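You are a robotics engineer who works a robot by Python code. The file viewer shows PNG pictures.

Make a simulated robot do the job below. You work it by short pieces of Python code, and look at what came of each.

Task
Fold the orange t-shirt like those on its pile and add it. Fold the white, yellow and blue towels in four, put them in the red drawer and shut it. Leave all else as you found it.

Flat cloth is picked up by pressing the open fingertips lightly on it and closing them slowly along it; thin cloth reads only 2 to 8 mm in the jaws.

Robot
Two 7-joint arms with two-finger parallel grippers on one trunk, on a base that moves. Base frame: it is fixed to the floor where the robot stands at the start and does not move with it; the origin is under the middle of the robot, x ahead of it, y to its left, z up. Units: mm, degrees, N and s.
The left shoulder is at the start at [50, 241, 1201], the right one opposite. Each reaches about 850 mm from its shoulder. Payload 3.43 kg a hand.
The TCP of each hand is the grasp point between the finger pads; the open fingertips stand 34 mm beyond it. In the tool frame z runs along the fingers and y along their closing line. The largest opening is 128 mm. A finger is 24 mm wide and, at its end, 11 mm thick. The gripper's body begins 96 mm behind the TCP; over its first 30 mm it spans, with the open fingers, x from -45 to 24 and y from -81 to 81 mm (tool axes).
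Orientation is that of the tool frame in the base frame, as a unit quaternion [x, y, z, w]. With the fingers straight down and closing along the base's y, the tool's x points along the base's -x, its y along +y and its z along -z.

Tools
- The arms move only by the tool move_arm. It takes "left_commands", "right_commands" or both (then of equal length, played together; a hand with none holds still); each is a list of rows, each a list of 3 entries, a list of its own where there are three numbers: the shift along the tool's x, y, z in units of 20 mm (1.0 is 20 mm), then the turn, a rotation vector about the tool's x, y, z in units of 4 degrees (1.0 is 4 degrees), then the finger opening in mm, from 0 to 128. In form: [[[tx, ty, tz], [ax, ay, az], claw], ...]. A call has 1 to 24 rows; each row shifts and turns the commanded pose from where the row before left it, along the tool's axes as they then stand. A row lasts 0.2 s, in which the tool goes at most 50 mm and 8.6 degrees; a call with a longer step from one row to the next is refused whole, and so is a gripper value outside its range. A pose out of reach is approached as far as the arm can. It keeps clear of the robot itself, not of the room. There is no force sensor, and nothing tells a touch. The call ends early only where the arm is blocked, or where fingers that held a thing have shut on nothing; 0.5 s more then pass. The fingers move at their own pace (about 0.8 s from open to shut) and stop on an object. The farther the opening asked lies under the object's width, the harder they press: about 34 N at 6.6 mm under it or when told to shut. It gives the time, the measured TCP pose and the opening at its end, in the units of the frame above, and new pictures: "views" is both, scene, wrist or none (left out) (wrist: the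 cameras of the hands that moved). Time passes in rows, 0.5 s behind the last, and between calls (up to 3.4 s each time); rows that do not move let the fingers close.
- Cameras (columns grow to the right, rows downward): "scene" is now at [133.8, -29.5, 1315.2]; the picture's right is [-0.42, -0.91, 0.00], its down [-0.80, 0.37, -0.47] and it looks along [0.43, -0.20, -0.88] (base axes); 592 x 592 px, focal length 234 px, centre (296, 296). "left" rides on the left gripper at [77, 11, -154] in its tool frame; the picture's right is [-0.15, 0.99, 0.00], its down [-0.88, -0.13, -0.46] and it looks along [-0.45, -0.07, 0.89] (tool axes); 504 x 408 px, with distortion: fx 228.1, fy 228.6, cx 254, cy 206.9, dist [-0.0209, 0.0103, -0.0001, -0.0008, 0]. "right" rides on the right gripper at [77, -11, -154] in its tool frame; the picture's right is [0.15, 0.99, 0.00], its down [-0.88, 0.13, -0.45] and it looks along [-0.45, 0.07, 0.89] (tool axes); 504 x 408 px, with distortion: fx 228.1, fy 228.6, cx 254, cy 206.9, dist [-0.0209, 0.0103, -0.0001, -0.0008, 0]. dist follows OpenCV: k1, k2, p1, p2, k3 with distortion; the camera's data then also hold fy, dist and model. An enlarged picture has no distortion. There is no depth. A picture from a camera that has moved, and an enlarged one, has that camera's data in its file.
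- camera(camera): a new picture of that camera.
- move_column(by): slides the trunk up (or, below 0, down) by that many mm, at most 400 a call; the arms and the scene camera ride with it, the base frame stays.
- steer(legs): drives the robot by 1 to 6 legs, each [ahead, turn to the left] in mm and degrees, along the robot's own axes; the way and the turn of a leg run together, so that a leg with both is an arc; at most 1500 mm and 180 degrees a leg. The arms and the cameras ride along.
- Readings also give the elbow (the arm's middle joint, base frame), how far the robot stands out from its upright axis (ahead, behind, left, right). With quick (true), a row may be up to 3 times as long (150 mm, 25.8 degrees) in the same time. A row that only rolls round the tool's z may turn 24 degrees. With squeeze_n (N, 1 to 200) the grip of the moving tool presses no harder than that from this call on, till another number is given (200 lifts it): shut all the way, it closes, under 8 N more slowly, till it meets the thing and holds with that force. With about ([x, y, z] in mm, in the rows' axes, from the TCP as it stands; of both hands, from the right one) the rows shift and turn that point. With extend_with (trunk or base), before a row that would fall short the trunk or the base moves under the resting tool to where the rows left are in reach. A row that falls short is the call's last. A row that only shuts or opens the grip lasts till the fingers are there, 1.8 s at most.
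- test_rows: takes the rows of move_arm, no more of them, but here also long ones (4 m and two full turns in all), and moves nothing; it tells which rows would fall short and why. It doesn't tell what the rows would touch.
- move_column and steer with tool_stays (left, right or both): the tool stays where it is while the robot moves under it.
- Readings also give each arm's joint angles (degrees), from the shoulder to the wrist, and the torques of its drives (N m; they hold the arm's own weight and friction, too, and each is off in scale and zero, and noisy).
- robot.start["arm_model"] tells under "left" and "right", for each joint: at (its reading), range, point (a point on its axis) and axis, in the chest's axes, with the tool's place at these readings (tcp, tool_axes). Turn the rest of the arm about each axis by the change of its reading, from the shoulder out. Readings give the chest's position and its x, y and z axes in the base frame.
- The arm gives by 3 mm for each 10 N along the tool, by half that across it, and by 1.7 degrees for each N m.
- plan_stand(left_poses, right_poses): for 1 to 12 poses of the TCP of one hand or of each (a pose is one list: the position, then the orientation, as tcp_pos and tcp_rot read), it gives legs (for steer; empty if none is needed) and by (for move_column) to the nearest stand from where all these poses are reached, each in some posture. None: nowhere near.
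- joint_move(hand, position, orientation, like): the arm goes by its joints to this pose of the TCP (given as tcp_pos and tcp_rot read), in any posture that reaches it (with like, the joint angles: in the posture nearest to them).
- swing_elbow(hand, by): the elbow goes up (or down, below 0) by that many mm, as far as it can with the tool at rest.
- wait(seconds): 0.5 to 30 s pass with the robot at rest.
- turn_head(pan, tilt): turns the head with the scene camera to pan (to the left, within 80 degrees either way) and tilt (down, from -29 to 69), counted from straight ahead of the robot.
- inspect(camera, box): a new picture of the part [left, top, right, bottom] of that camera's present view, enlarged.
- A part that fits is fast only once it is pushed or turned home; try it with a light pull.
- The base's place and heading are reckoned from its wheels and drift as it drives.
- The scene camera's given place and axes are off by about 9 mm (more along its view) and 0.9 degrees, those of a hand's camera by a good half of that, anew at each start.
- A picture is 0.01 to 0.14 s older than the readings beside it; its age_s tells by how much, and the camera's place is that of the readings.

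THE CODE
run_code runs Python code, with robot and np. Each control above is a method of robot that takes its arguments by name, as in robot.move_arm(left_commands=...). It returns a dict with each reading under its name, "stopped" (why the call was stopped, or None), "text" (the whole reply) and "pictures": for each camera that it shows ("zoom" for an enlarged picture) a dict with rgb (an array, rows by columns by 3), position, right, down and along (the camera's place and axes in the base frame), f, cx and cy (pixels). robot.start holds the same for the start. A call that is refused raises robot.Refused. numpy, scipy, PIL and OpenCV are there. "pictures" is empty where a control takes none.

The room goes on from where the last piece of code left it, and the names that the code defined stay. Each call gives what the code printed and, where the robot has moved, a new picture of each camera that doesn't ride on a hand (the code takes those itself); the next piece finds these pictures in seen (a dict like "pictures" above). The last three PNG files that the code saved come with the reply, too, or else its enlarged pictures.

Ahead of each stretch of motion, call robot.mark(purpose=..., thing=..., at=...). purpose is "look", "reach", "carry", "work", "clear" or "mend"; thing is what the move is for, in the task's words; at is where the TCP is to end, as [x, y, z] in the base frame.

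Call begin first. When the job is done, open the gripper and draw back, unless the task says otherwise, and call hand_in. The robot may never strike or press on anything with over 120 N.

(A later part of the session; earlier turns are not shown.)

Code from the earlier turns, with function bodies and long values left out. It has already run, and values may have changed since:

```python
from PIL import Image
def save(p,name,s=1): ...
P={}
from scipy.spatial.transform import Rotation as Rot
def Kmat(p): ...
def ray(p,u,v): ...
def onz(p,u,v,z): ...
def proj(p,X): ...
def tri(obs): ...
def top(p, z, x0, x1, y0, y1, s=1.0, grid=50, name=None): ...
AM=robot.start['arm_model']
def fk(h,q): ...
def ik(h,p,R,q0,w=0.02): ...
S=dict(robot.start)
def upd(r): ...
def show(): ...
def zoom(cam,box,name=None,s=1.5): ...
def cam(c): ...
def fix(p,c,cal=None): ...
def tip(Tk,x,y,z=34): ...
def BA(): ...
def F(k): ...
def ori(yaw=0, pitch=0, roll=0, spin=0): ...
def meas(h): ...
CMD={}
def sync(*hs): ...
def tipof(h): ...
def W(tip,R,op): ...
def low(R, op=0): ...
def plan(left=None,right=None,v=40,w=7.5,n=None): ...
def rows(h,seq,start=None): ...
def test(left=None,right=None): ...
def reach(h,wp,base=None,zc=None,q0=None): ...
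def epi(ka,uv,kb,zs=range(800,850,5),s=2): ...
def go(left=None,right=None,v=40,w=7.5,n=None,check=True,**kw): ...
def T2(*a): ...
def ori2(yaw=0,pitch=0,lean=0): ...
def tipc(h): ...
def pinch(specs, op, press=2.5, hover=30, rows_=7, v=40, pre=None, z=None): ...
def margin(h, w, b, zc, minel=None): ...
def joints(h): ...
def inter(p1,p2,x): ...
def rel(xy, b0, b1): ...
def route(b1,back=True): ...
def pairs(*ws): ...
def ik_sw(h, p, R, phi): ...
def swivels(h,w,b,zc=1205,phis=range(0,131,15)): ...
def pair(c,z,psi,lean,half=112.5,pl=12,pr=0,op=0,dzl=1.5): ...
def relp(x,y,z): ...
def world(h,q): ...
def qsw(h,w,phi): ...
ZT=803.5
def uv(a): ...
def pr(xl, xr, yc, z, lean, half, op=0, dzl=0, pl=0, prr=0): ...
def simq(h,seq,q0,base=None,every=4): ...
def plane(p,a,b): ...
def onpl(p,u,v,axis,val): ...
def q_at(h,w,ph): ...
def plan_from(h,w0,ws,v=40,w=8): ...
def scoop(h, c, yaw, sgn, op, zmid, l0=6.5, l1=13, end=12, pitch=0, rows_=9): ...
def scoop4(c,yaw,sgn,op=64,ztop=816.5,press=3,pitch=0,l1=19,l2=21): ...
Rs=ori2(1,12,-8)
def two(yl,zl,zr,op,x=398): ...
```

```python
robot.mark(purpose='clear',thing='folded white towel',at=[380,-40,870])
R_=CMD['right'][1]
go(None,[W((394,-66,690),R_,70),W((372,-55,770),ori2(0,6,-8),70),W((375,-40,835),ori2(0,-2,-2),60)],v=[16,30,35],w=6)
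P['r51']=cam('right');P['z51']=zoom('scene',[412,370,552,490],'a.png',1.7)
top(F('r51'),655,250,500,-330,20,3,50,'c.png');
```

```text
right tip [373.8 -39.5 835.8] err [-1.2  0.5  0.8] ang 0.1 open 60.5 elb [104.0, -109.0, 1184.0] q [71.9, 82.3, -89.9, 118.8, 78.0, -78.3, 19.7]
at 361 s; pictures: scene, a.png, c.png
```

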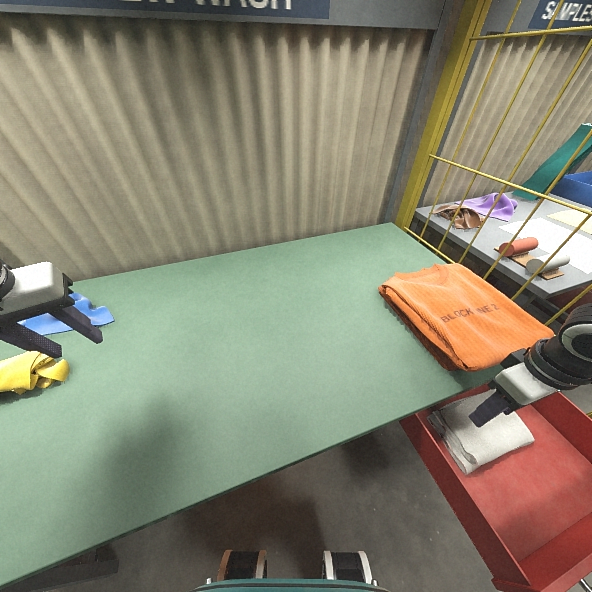

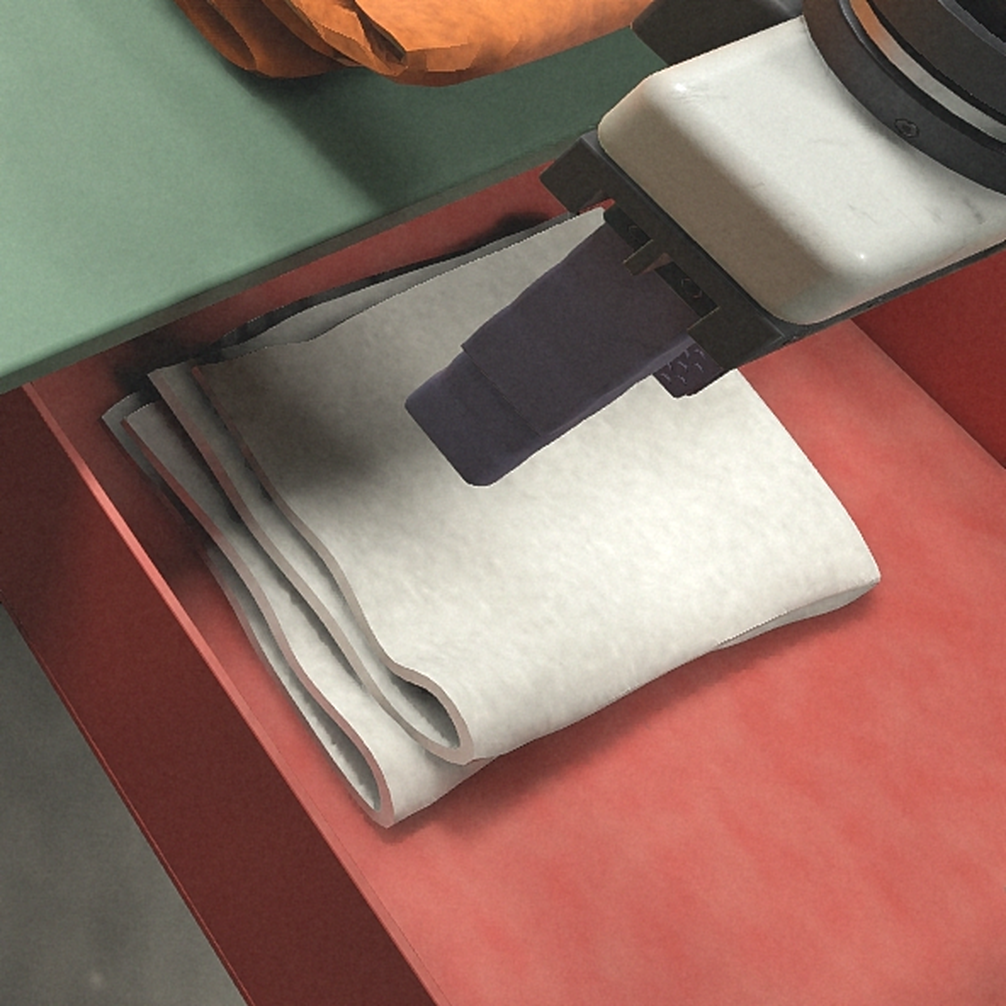

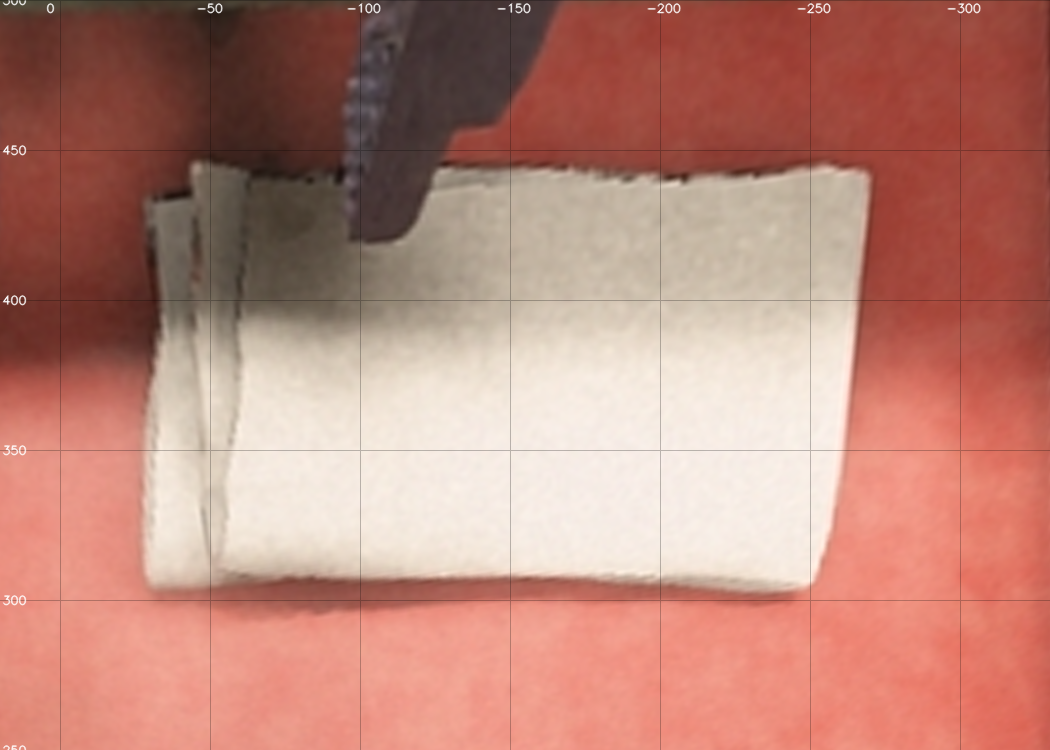

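```python
Rs=ori2(1,12,0)
robot.mark(purpose='carry',thing='folded white towel, to the back of the drawer',at=[398,-150,695])
go(None,[W((352,-135,740),ori2(1,8,0),105),W((354,-150,680),Rs,110),W((355,-150,662),Rs,110)],v=[36,24,7],w=6)
e=meas('right')[0]-CMD['right'][0]
z=662 if 1.2<e[2]<4.5 else 662+(e[2]-3 if e[2]>=4.5 else -2.5)
go(None,[W((362,-150,z),Rs,110),W((405,-149,z),Rs,110),W((398,-148,700),Rs,110),W((372,-110,790),ori2(0,4,-2),80),W((385,-30,850),ori2(0,-4,0),60)],v=[7,11,18,34,38],w=6)
P['r52']=cam('right');P['z52']=zoom('scene',[402,350,572,520],'a.png',1.7)
top(F('r52'),655,150,520,-360,60,2,50,'c.png');
```

```text
right tip [ 353.3 -150.5  663.4] err [-1.4 -0.4  1.4] ang 0.5 open 108.4 elb [108.0, -106.0, 1156.0] q [57.3, 79.2, -106.9, 86.9, 87.7, -29.3, -10.8]
right tip [384.2 -29.4 851.2] err [-0.6  0.8  1.2] ang 0.5 open 60.1 elb [123.0, -111.0, 1188.0] q [81.0, 79.0, -95.9, 116.7, 82.9, -81.7, 20.1]
at 366 s; pictures: scene, a.png, c.png
```

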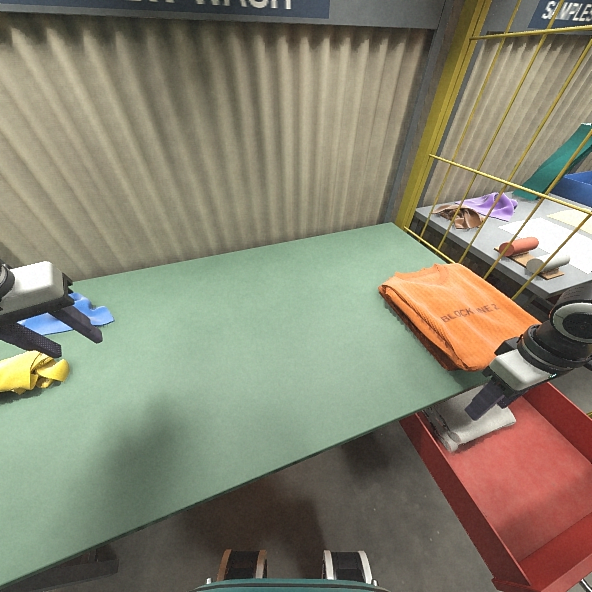

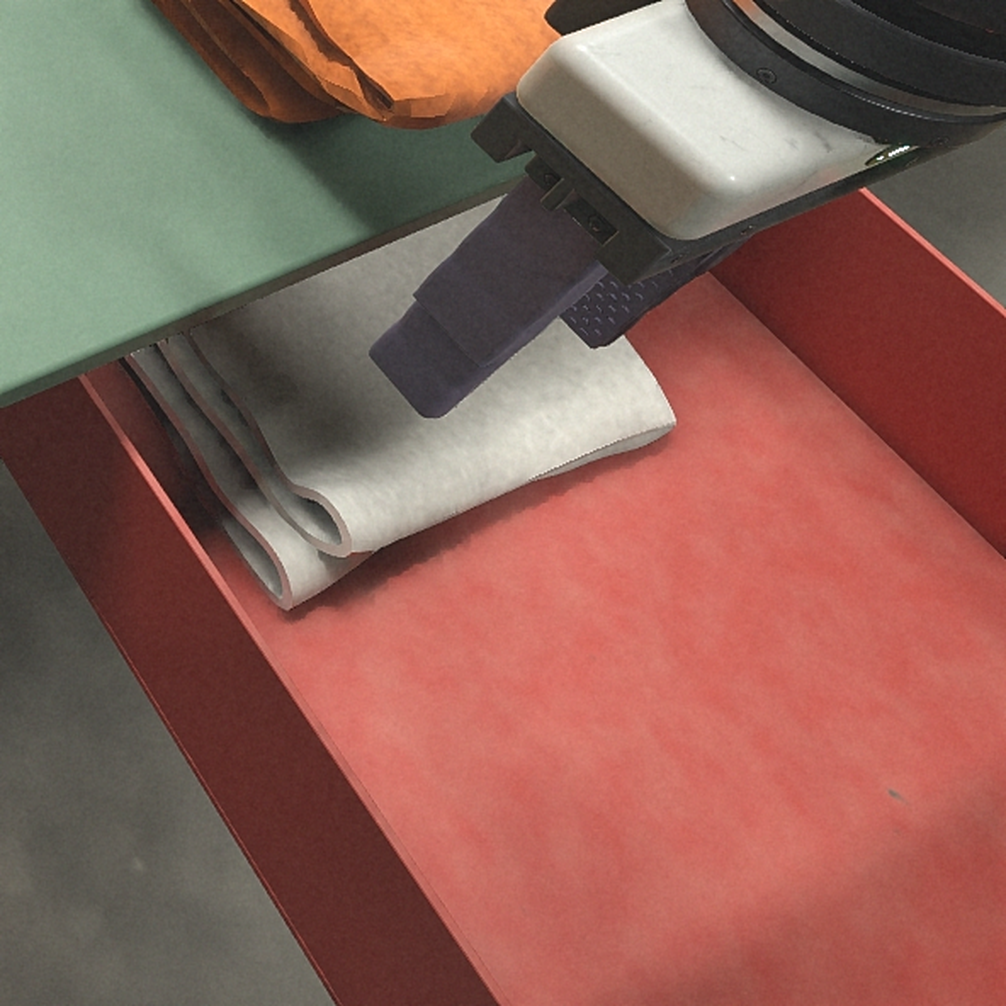

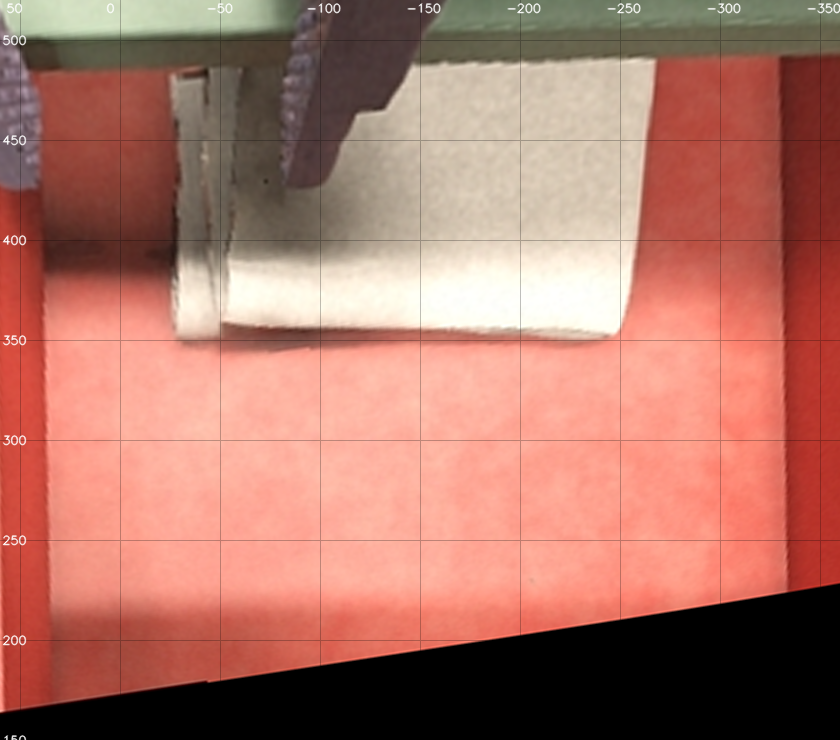

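```python
P['lz53']=zoom('left',[320,120,480,250],'a.png',2.2)
P['z53']=zoom('scene',[0,300,110,410],'b.png',1.7)
for k in('l25','l32','s22','s46'): print(k,np.round(P[k]['position']))
save(P['l25'],'c.png',2)
```

```text
l25 [ 471.  809. 1283.]
l32 [ 619.  594. 1132.]
s22 [ 321.  505. 1343.]
s46 [ 325.  393. 1340.]
at 366 s; pictures: a.png, b.png, c.png
```

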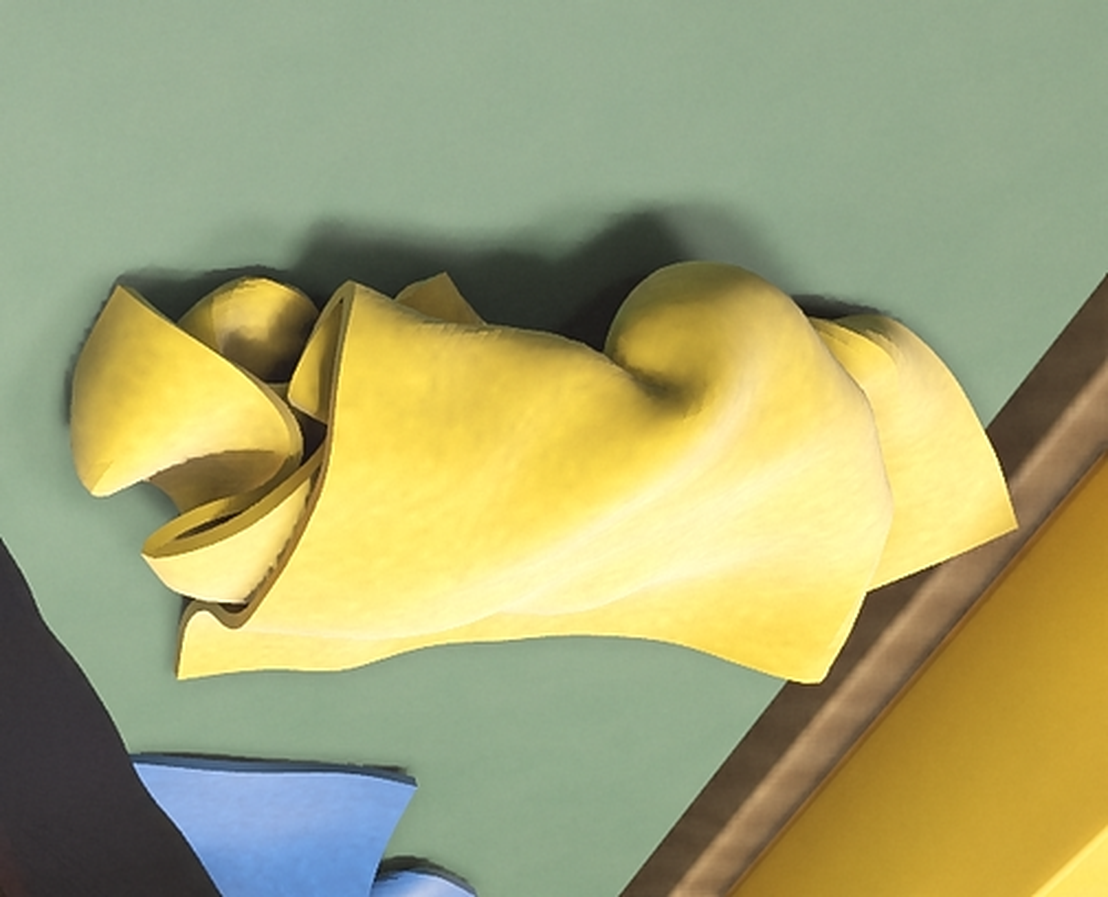

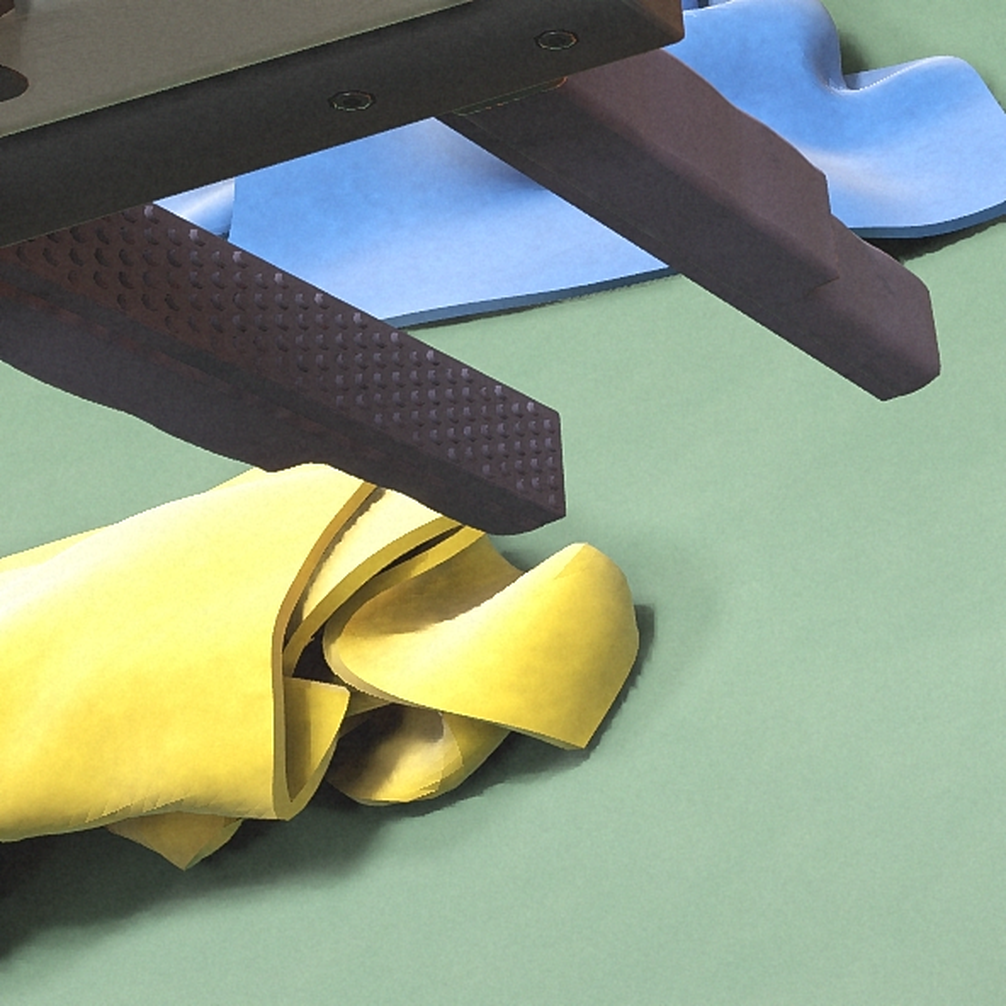

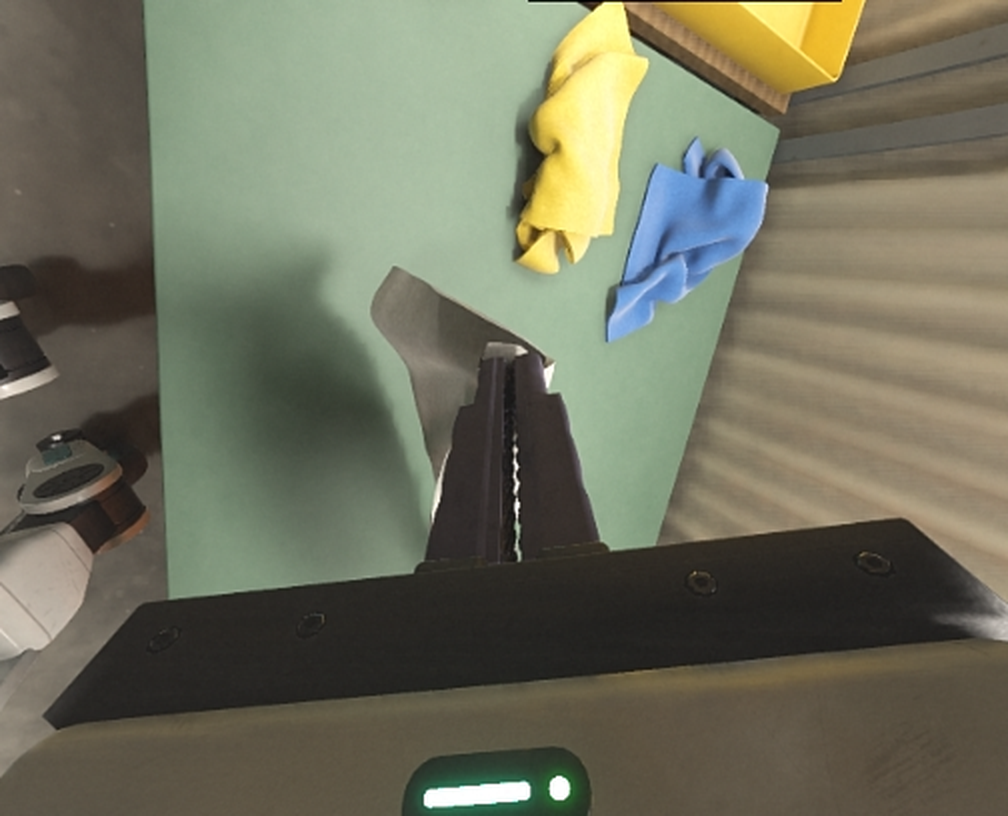

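```python
def marg(h,w,b,zc=1202,phis=(80,95,105)):
    Rb=Rot.from_euler('z',b[2],degrees=True);o=np.array([b[0],b[1],zc]);p=Rb.inv().apply(w[0]-o);R=(Rb.inv()*w[1]).as_matrix();best=-99
    for ph in phis:
        s=ik_sw(h,p,R,ph)
        if s is None: return -99
        rg=np.array(AM[h]['range'],float);q=s[0];m=np.minimum(q-rg[:,0],rg[:,1]-q)
        m[3]=min(m[3],(q[3]-25)*.7);m[1]=min(m[1],q[1]+18,90-q[1])
        best=max(best,m.min())
    return best
def poses(cx,cy,psi,lb=22):
    e=uv(psi);n=uv(psi+90)
    def T(dx,dy,z): return (*(np.array([cx,cy])+e*dx+n*dy),z)
    return [('left',W(T(-185,212,895),ori2(psi-90,0,-8),0)),('right',W(T(-185,-212,895),ori2(psi+90,0,8),0)),
            ('left',W(T(-45,212,825),ori2(psi-90,0,-lb),0)),('right',W(T(-45,-212,825),ori2(psi+90,0,lb),0)),
            ('left',W(T(-65,185,802),ori2(psi,0,-13),0)),('left',W(T(-65,-165,835),ori2(psi,0,14),0)),('right',W(T(-65,-175,808),ori2(psi,0,21),0))]
res=[];b=[173,443.5,-18.2]
for psi in(-24,-18,-12,-6,0):
  for cy in(300,340,380,420,460):
    for cx in(640,670,700,730):
        fx=cx-135*np.cos(np.radians(psi))-226*abs(np.sin(np.radians(psi)))
        if fx<450: continue
        m=[marg(h,w,b) for h,w in poses(cx,cy,psi)];res.append((min(m),psi,cx,cy,np.round(m)))
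res.sort(key=lambda r:-r[0])
for r in res[:8]: print(r)
```

```text
(np.float64(13.169343535624545), -18, 700, 420, array([13., 28., 24., 22., 28., 13., 47.]))
(np.float64(12.954887332035453), -18, 670, 420, array([13., 21., 26., 30., 25., 13., 39.]))
(np.float64(12.93616840922671), -24, 700, 420, array([13., 26., 21., 28., 31., 15., 41.]))
(np.float64(12.816905225046654), -24, 670, 420, array([13., 19., 24., 35., 28., 14., 34.]))
(np.float64(12.537901682231706), -18, 700, 460, array([13., 30., 23., 21., 24., 20., 45.]))
(np.float64(12.531714289621661), -24, 700, 460, array([13., 29., 22., 27., 27., 23., 41.]))
(np.float64(12.367535169663498), -12, 700, 460, array([12., 33., 25., 13., 22., 18., 44.]))
(np.float64(12.309424017479571), -18, 670, 460, array([12., 24., 25., 27., 22., 20., 40.]))
at 366 s; pictures: none, as the robot has not moved
```

```python
def T3(*a): 
    X,e=tri([(F(k),u/s,v/s) for k,u,v,s in a]);return np.round(X),e
print('P1',T3(('lz53',178,680,2.2),('s35',111,686,2)),T3(('lz53',178,680,2.2),('l32',949,288,2)))
print('P1 hump',T3(('lz53',197,605,2.2),('l32',965,245,2)))
print('P2',T3(('lz53',822,682,2.2),('s22',424,523,2)),T3(('lz53',822,682,2.2),('l25',647,57,2)))
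print('P4',T3(('lz53',1017,527,2.2),('s22',389,539,2)))
print('P3',T3(('lz53',120,285,2.2),('z53',585,748,1.7)))
print('dome top',T3(('lz53',98,497,2.2),('z53',583,545,1.7)))
print('dome edge',T3(('lz53',300,440,2.2),('z53',325,645,1.7)))
print('top sheet near turn',T3(('lz53',350,283,2.2),('z53',285,820,1.7)))
print('tip under',T3(('lz53',445,272,2.2),('z53',185,870,1.7)))
print('inner turn',T3(('lz53',290,400,2.2),('z53',348,688,1.7)))
p=F('lz53');top(p,830,700,960,780,1150,2.8,25,'a.png')
for k,bx in(('s35',(0,660,170,800)),('s22',(370,490,540,630))):
    im=Image.fromarray(P[k]['rgb']).resize((1184,1184),Image.LANCZOS).crop(bx).resize((1020,840),Image.LANCZOS);im.save('b.png' if k=='s35' else 'c.png')
```

```text
P1 (array([891., 904., 800.]), [0.2, 0.2]) (array([890., 902., 802.]), [0.2, 0.2])
P1 hump (array([838., 882., 824.]), [1.2, 1.2])
P2 (array([ 820., 1026.,  871.]), [0.7, 0.7]) (array([ 850., 1068.,  839.]), [0.4, 0.4])
P4 (array([ 801., 1102.,  827.]), [0.7, 0.7])
P3 (array([753., 841., 800.]), [0.4, 0.4])
dome top (array([804., 844., 821.]), [0.0, 0.0])
dome edge (array([769., 876., 845.]), [1.3, 1.3])
top sheet near turn (array([738., 886., 822.]), [0.0, 0.0])
tip under (array([743., 920., 806.]), [0.4, 0.4])
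inner turn (array([766., 878., 831.]), [0.6, 0.6])
at 366 s; pictures: a.png, b.png, c.png
```

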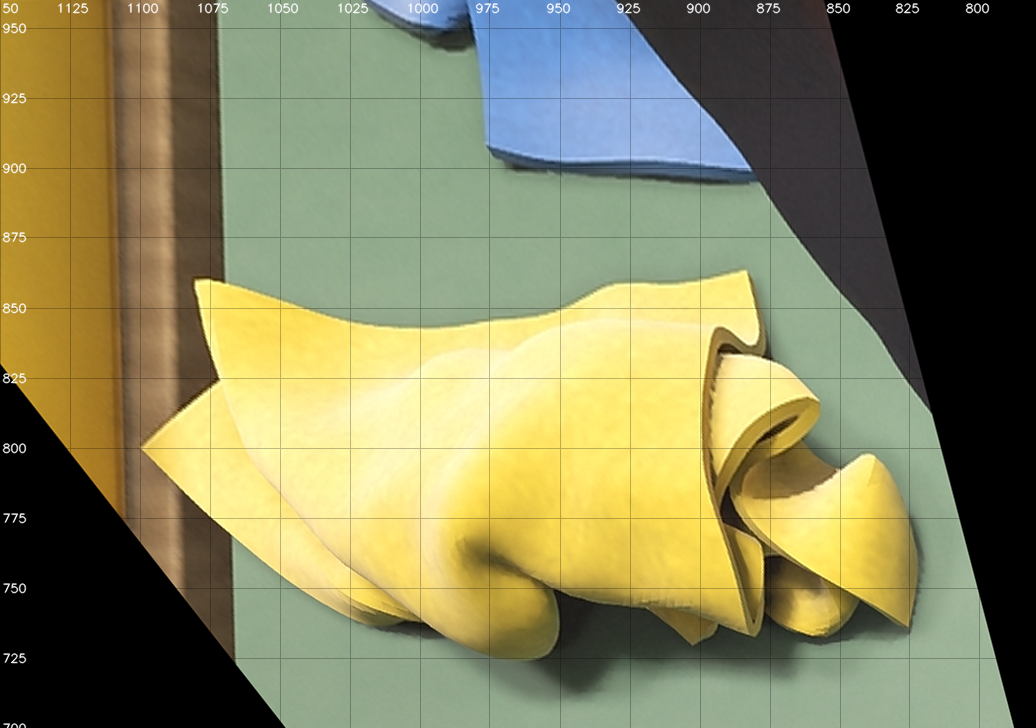

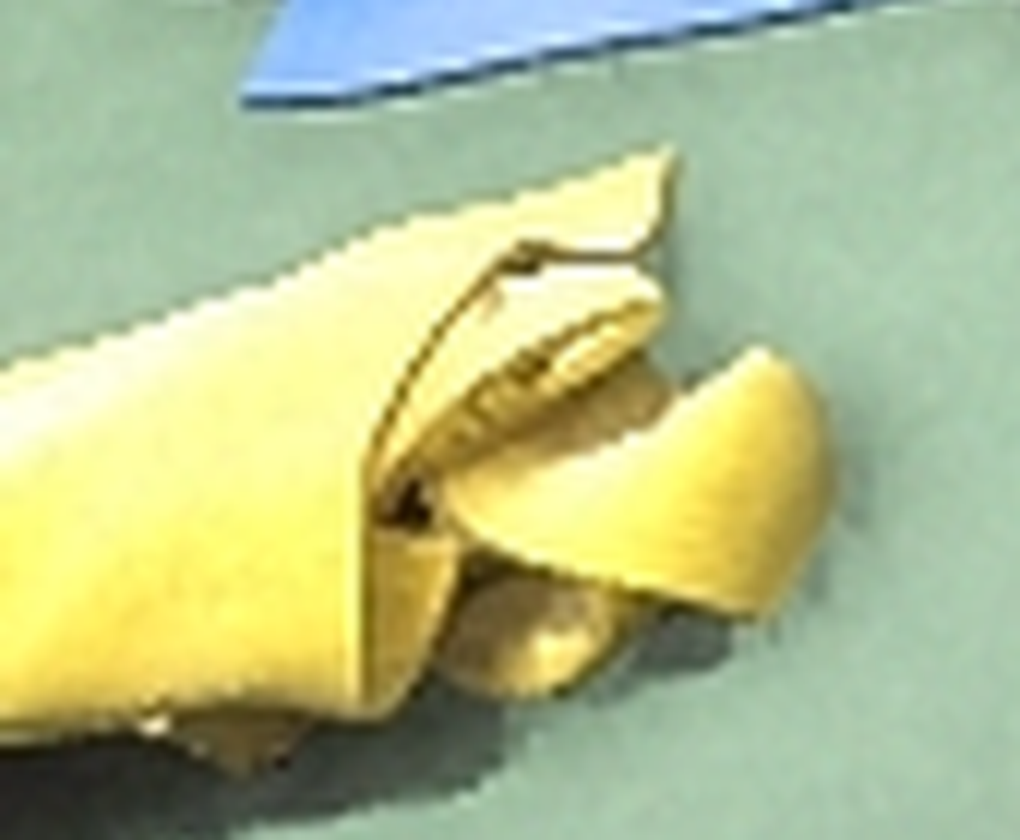

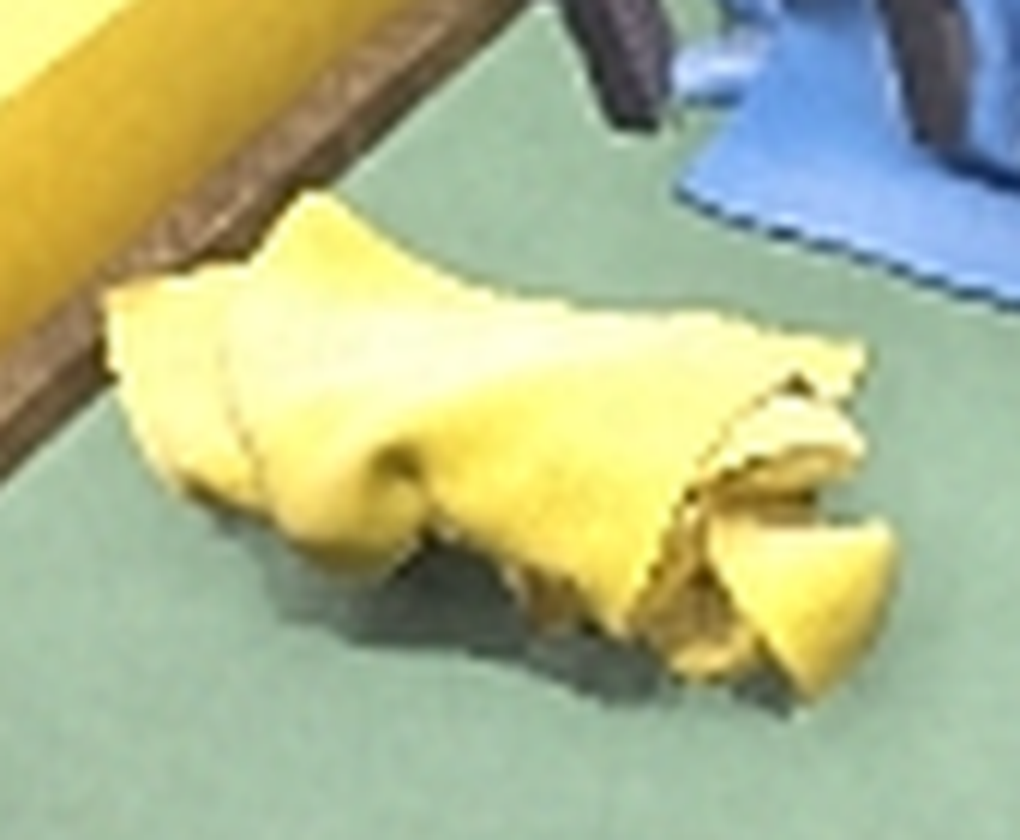

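```python
robot.mark(purpose='reach',thing='yellow towel, corner',at=[868,930,836])
r=upd(robot.steer(legs=[[33,0]],tool_stays='right'));sync();show()
RY=ori2(-176,-12,0)
Lw=[W((760,740,965),ori2(-45,4,12),44),W((815,820,940),ori2(-110,-4,14),38),W((868,905,900),ori2(-160,-11,4),34),W((878,928,855),RY,34)]
seq=plan(Lw+[W((877,929,803),RY,34),W((876,944,803),RY,0)],None,40,8.4)['left'];simq('left',seq,S['left_joint angles'],every=3)
print(robot.test_rows(left_commands=rows('left',seq[-1::-2][::-1]))['text'])
```

```text
t 367.8 base [205.8, 438.3, -18.3] chest [203.5, 433.3, 1201.9] out [440.0, 280.0, 610.0, 610.0]
left [704.7, 672.6, 1018.8] [-0.103, 0.987, 0.013, 0.123] 50.0 q [101.4, 80.8, -93.0, 123.4, 82.5, -91.7, 72.2] elb [487.0, 912.0, 1215.0]
right [386.1, -29.1, 884.5] [0.0, 0.999, -0.002, -0.037] 60.1 q [79.6, 84.3, -96.0, 123.2, 81.4, -81.0, 21.5] elb [126.0, -118.0, 1191.0]
2 [733. 702. 977.] e0 [100.  82. -94. 117.  82. -91.  41.] m24 j6 [ 483.  915. 1212.]
5 [753. 731. 968.] e0 [ 99.  82. -94. 111.  81. -90.  10.] m25 j6 [ 483.  915. 1211.]
8 [774. 760. 959.] e0 [ 98.  84. -95. 106.  80. -86. -20.] m29 j6 [ 474.  920. 1208.]
11 [794. 790. 949.] e0 [ 97.  86. -96. 100.  81. -80. -52.] m34 j6 [ 464.  925. 1205.]
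14 [815. 820. 940.] e0 [ 96.  86. -97.  91.  85. -76. -85.] m39 j6 [ 464.  925. 1204.]
17 [842. 862. 920.] e0 [  94.   81.  -98.   76.   89.  -73. -121.] m41 j6 [ 485.  914. 1204.]
20 [868. 905. 900.] e0 [  90.   75.  -99.   58.   94.  -71. -158.] m14 j7 [ 515.  894. 1200.]
22 [878. 928. 855.] e14 [  78.   73.  -91.   56.   90.  -65. -172.] m0 j7 [ 518.  890. 1179.]
23 [878. 928. 829.] e16 [  73.   72.  -88.   55.   90.  -61. -172.] m0 j7 [ 521.  887. 1169.]
24 [877. 929. 803.] e17 [  68.   71.  -86.   53.   90.  -58. -172.] m0 j7 [ 523.  883. 1158.]
25 [876. 944. 803.] e22 [  68.   72.  -87.   53.   90.  -57. -172.] m0 j7 [ 520.  886. 1159.]
left hand would fall short: row 12, 13 (row 12: joint 7 at its end (1 is at the shoulder); short by 33.0 mm and 5.0 degrees; another posture of the arm reaches the last pose; with extend_with the robot looks for a place from which the rows are in reach)
at 368 s; pictures: scene
```

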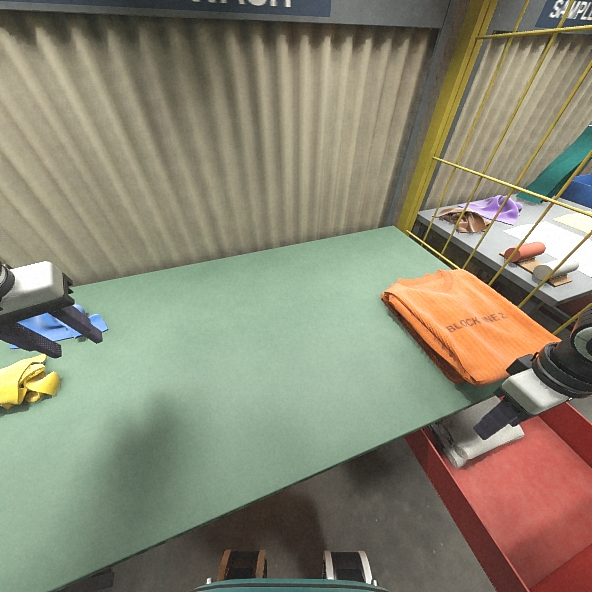

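```python
RY=ori2(-161,-12,3)
Lw=[W((760,735,965),ori2(-40,4,12),44),W((812,812,940),ori2(-98,-3,13),38),W((866,900,905),ori2(-148,-10,5),34),W((878,926,858),RY,34)]
Rw=[W((420,10,900),ori2(0,-4,0),54),W((480,90,935),ori2(0,-2,0),44),W((520,160,945),ori2(0,0,0),36),W((525,175,945),ori2(0,0,0),34)]
go(Lw,Rw,v=40,w=8.4)
P['l54']=cam('left');save(P['l54'],'a.png',2);top(F('l54'),803.5,780,960,820,1040,4,25,'b.png');
```

```text
left tip [878.2 925.8 858.1] err [ 0.2 -0.1  0.1] ang 0.2 open 34.2 elb [529.0, 882.0, 1186.0] q [84.2, 71.2, -100.1, 49.9, 98.5, -64.5, -164.5]
right tip [525.5 175.4 944.5] err [ 0.6  0.4 -0.5] ang 0.3 open 33.1 elb [351.0, -68.0, 1200.0] q [89.4, 40.9, -86.8, 117.3, 91.0, -92.8, 58.0]
at 373 s; pictures: scene, a.png, b.png
```

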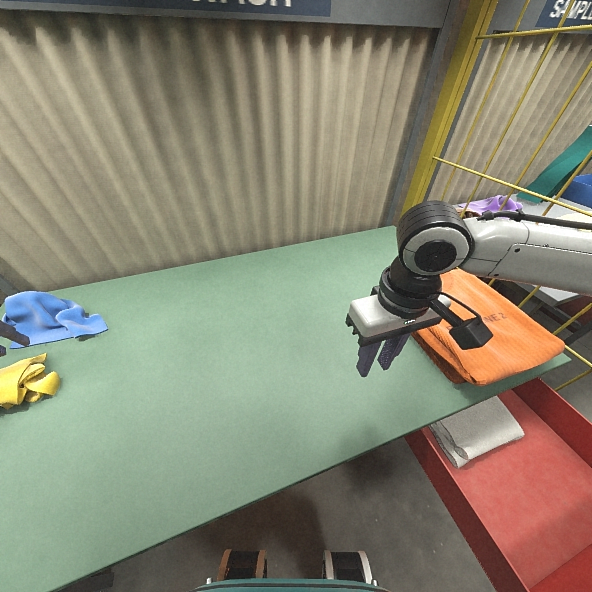

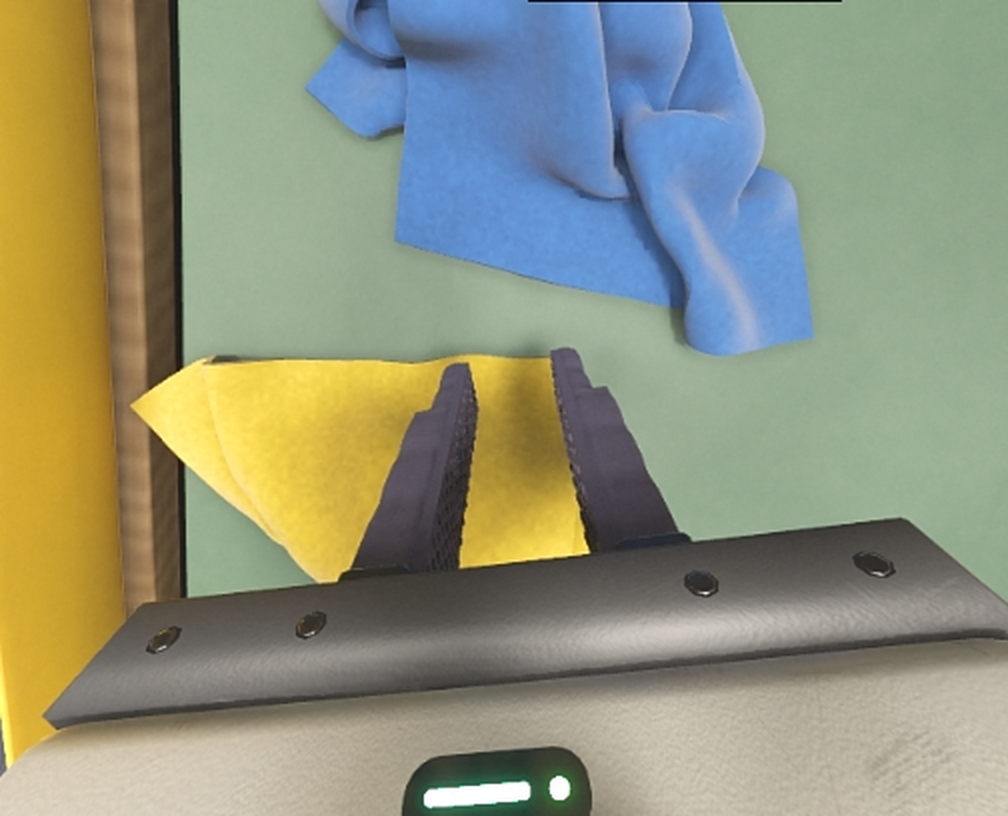

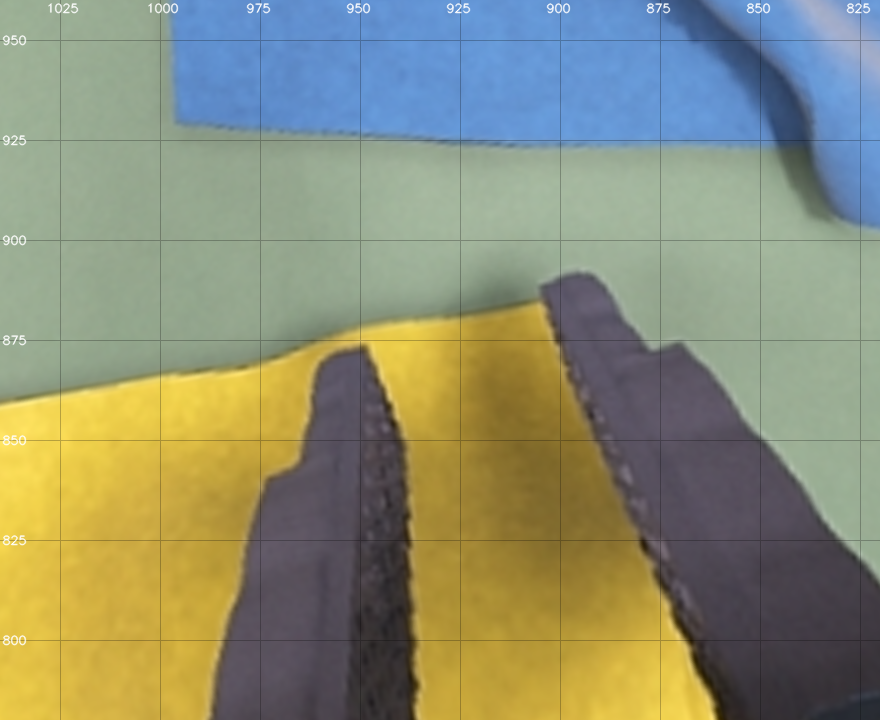

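```python
P['z54']=zoom('scene',[0,325,80,405],'a.png',1.5)
top(F('z54'),803.5,780,960,820,1040,4,25,'b.png');
```

```text
at 373 s; pictures: a.png, b.png
```

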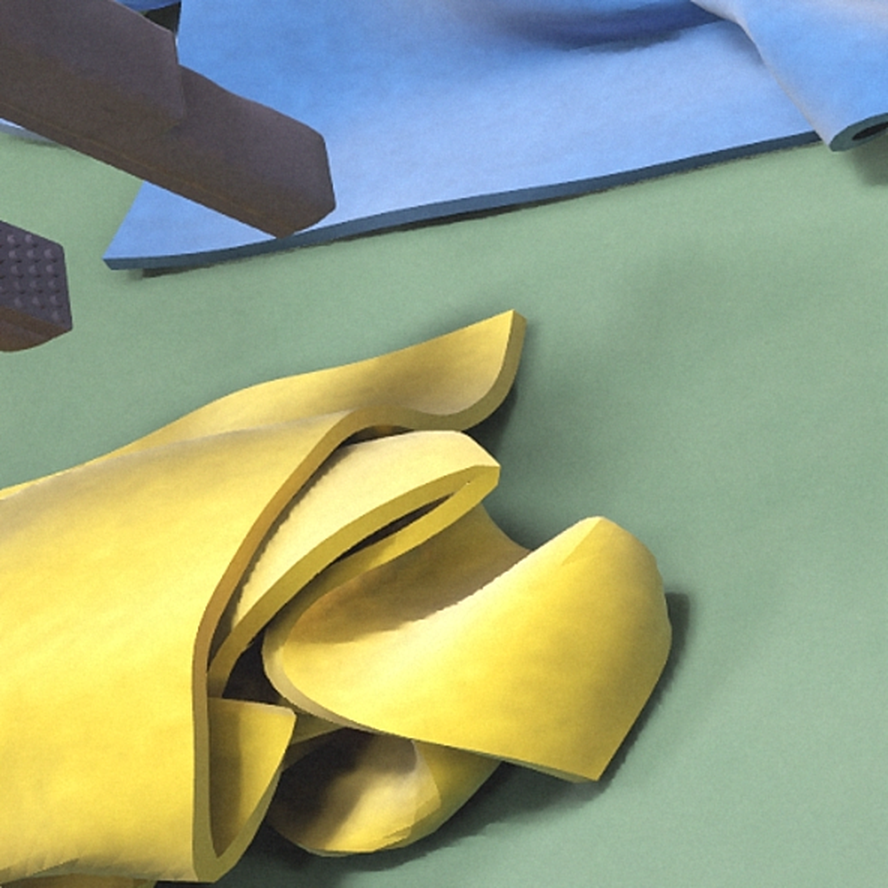

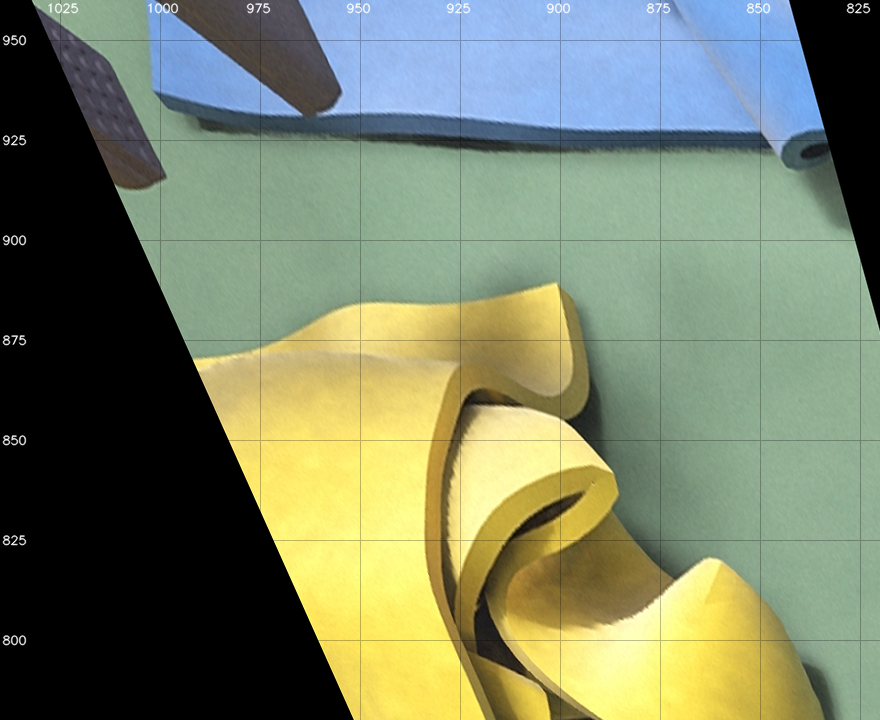

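```python
RY=ori2(-161,-12,1)
robot.mark(purpose='reach',thing='yellow towel, corner',at=[867,923,838])
A,B,vs,ns=pinch({'left':((874,925),RY,uv(109)*15,ZT)},34,hover=24)
go(**A,v=vs);go(**B,n=ns)
t=tipc('left')
go([W(t+[-12,-4,45],ori2(-158,-12,3),0)],v=20)
P['l55']=cam('left');save(P['l55'],'a.png',2);P['z55']=zoom('scene',[0,315,90,405],'b.png',1.5)
```

```text
left tip [874.1 925.2 806.2] err [0.1 0.2 2.2] ang 0.1 open 34.2 elb [538.0, 872.0, 1168.0] q [76.7, 68.2, -100.2, 47.4, 99.5, -58.3, -163.8]
left tip [870.9 936.1 806.1] err [ 1.2 -1.9  2.1] ang 0.3 open 3.2 elb [535.0, 875.0, 1167.0] q [75.8, 68.9, -99.3, 46.4, 100.5, -58.1, -166.0]
left tip [857.6 934.6 848.9] err [ 0.1  0.6 -0.1] ang 0.2 open 3.2 elb [510.0, 897.0, 1185.0] q [81.2, 75.8, -97.4, 56.2, 95.8, -63.3, -159.3]
at 378 s; pictures: scene, a.png, b.png
```

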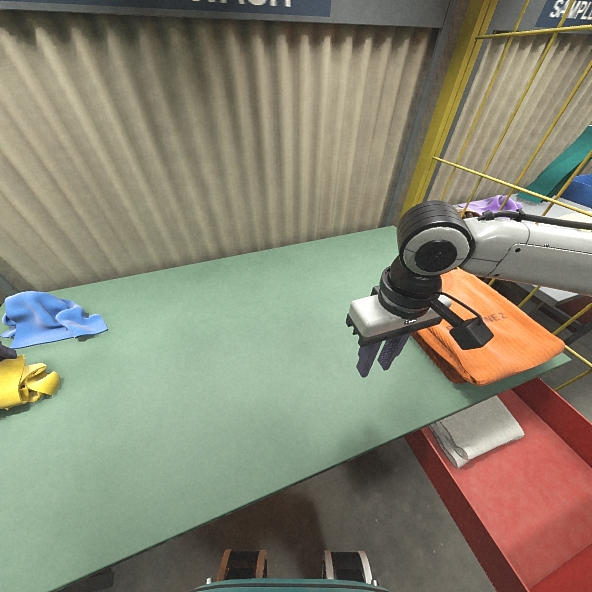

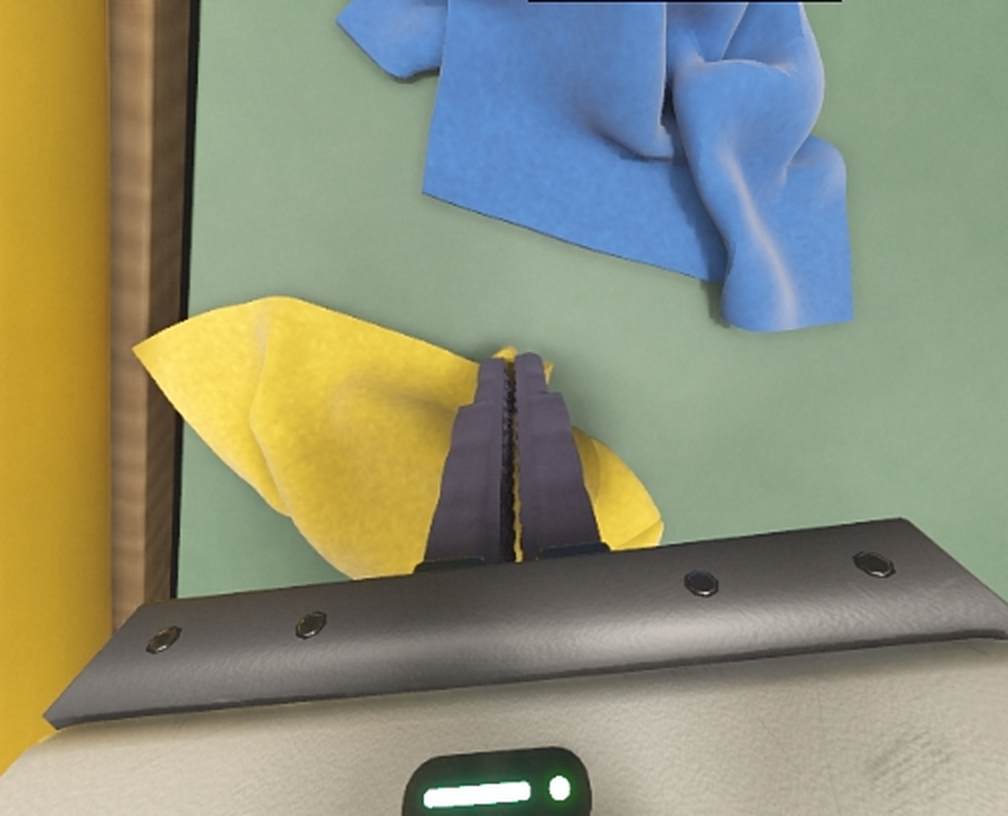

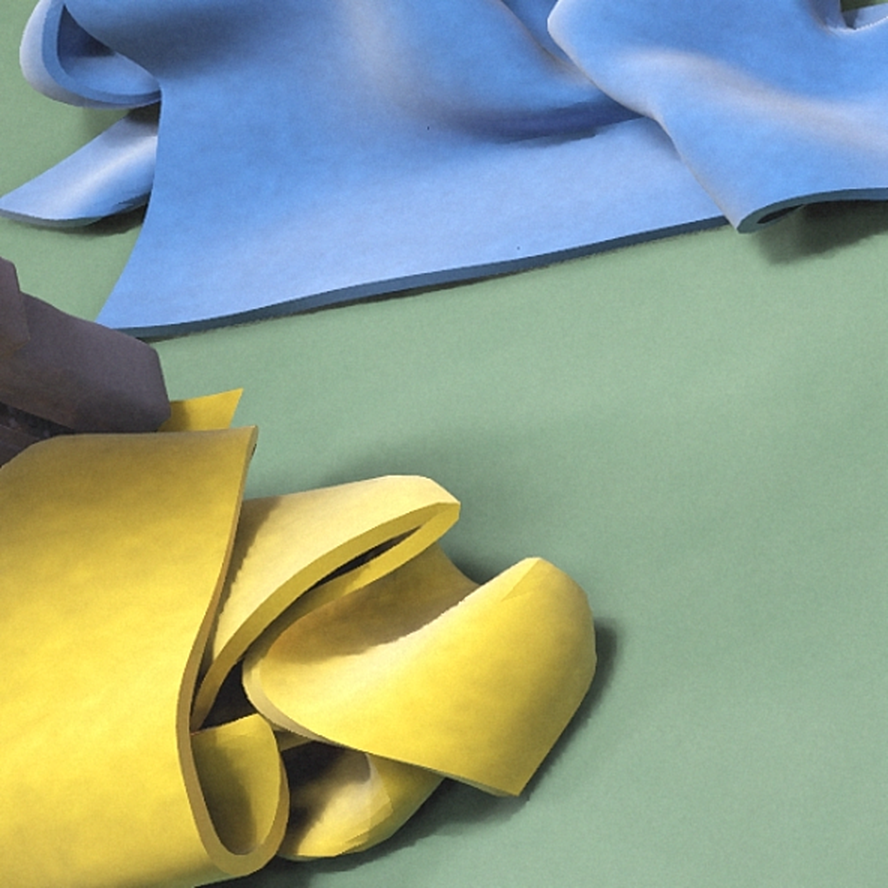

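```python
Lw=[W((835,895,960),ori2(-150,-14,10),0),W((790,800,1080),ori2(-138,-14,22),0),W((735,640,1195),ori2(-126,-12,34),0),W((690,470,1255),ori2(-118,-8,42),0)]
seq=plan(Lw,None,36,7)['left'];simq('left',seq,S['left_joint angles'],every=3)
robot.mark(purpose='carry',thing='yellow towel',at=[float(a) for a in Lw[-1][0]])
go(Lw,v=[28,34,36,32],w=7)
P['s56']=cam('scene');P['l56']=cam('left');P['r56']=cam('right')
save(P['s56'],'a.png',2);save(P['l56'],'b.png',2);save(P['r56'],'c.png',2)
```

```text
2 [841. 905. 932.] e0 [  90.   85.  -92.   74.   89.  -72. -144.] m28 j7 [ 467.  924. 1201.]
5 [ 817.  857. 1008.] e0 [  96.   92.  -85.   90.   88.  -80. -127.] m34 j6 [ 435.  937. 1205.]
8 [ 790.  800. 1080.] e0 [ 100.   94.  -77.  103.   89.  -87. -108.] m27 j6 [ 423.  942. 1206.]
11 [ 762.  720. 1138.] e0 [104.  89. -70. 115.  90. -93. -86.] m21 j6 [ 443.  934. 1214.]
14 [ 735.  640. 1195.] e0 [ 107.   78.  -62.  121.   90. -101.  -62.] m13 j6 [ 493.  907. 1236.]
17 [ 712.  555. 1225.] e0 [ 112.   62.  -63.  124.   90. -106.  -42.] m9 j6 [ 547.  854. 1271.]
20 [ 690.  470. 1255.] e0 [ 118.   45.  -66.  120.   88. -109.  -25.] m6 j6 [ 582.  781. 1318.]
left tip [ 690.2  469.9 1254.5] err [ 0.2 -0.1 -0.5] ang 0.0 open 2.9 elb [568.9, 791.0, 1333.0] q [123.8, 46.9, -72.3, 120.5, 90.1, -104.2, -24.6]
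at 383 s; pictures: scene, a.png, b.png, c.png
```

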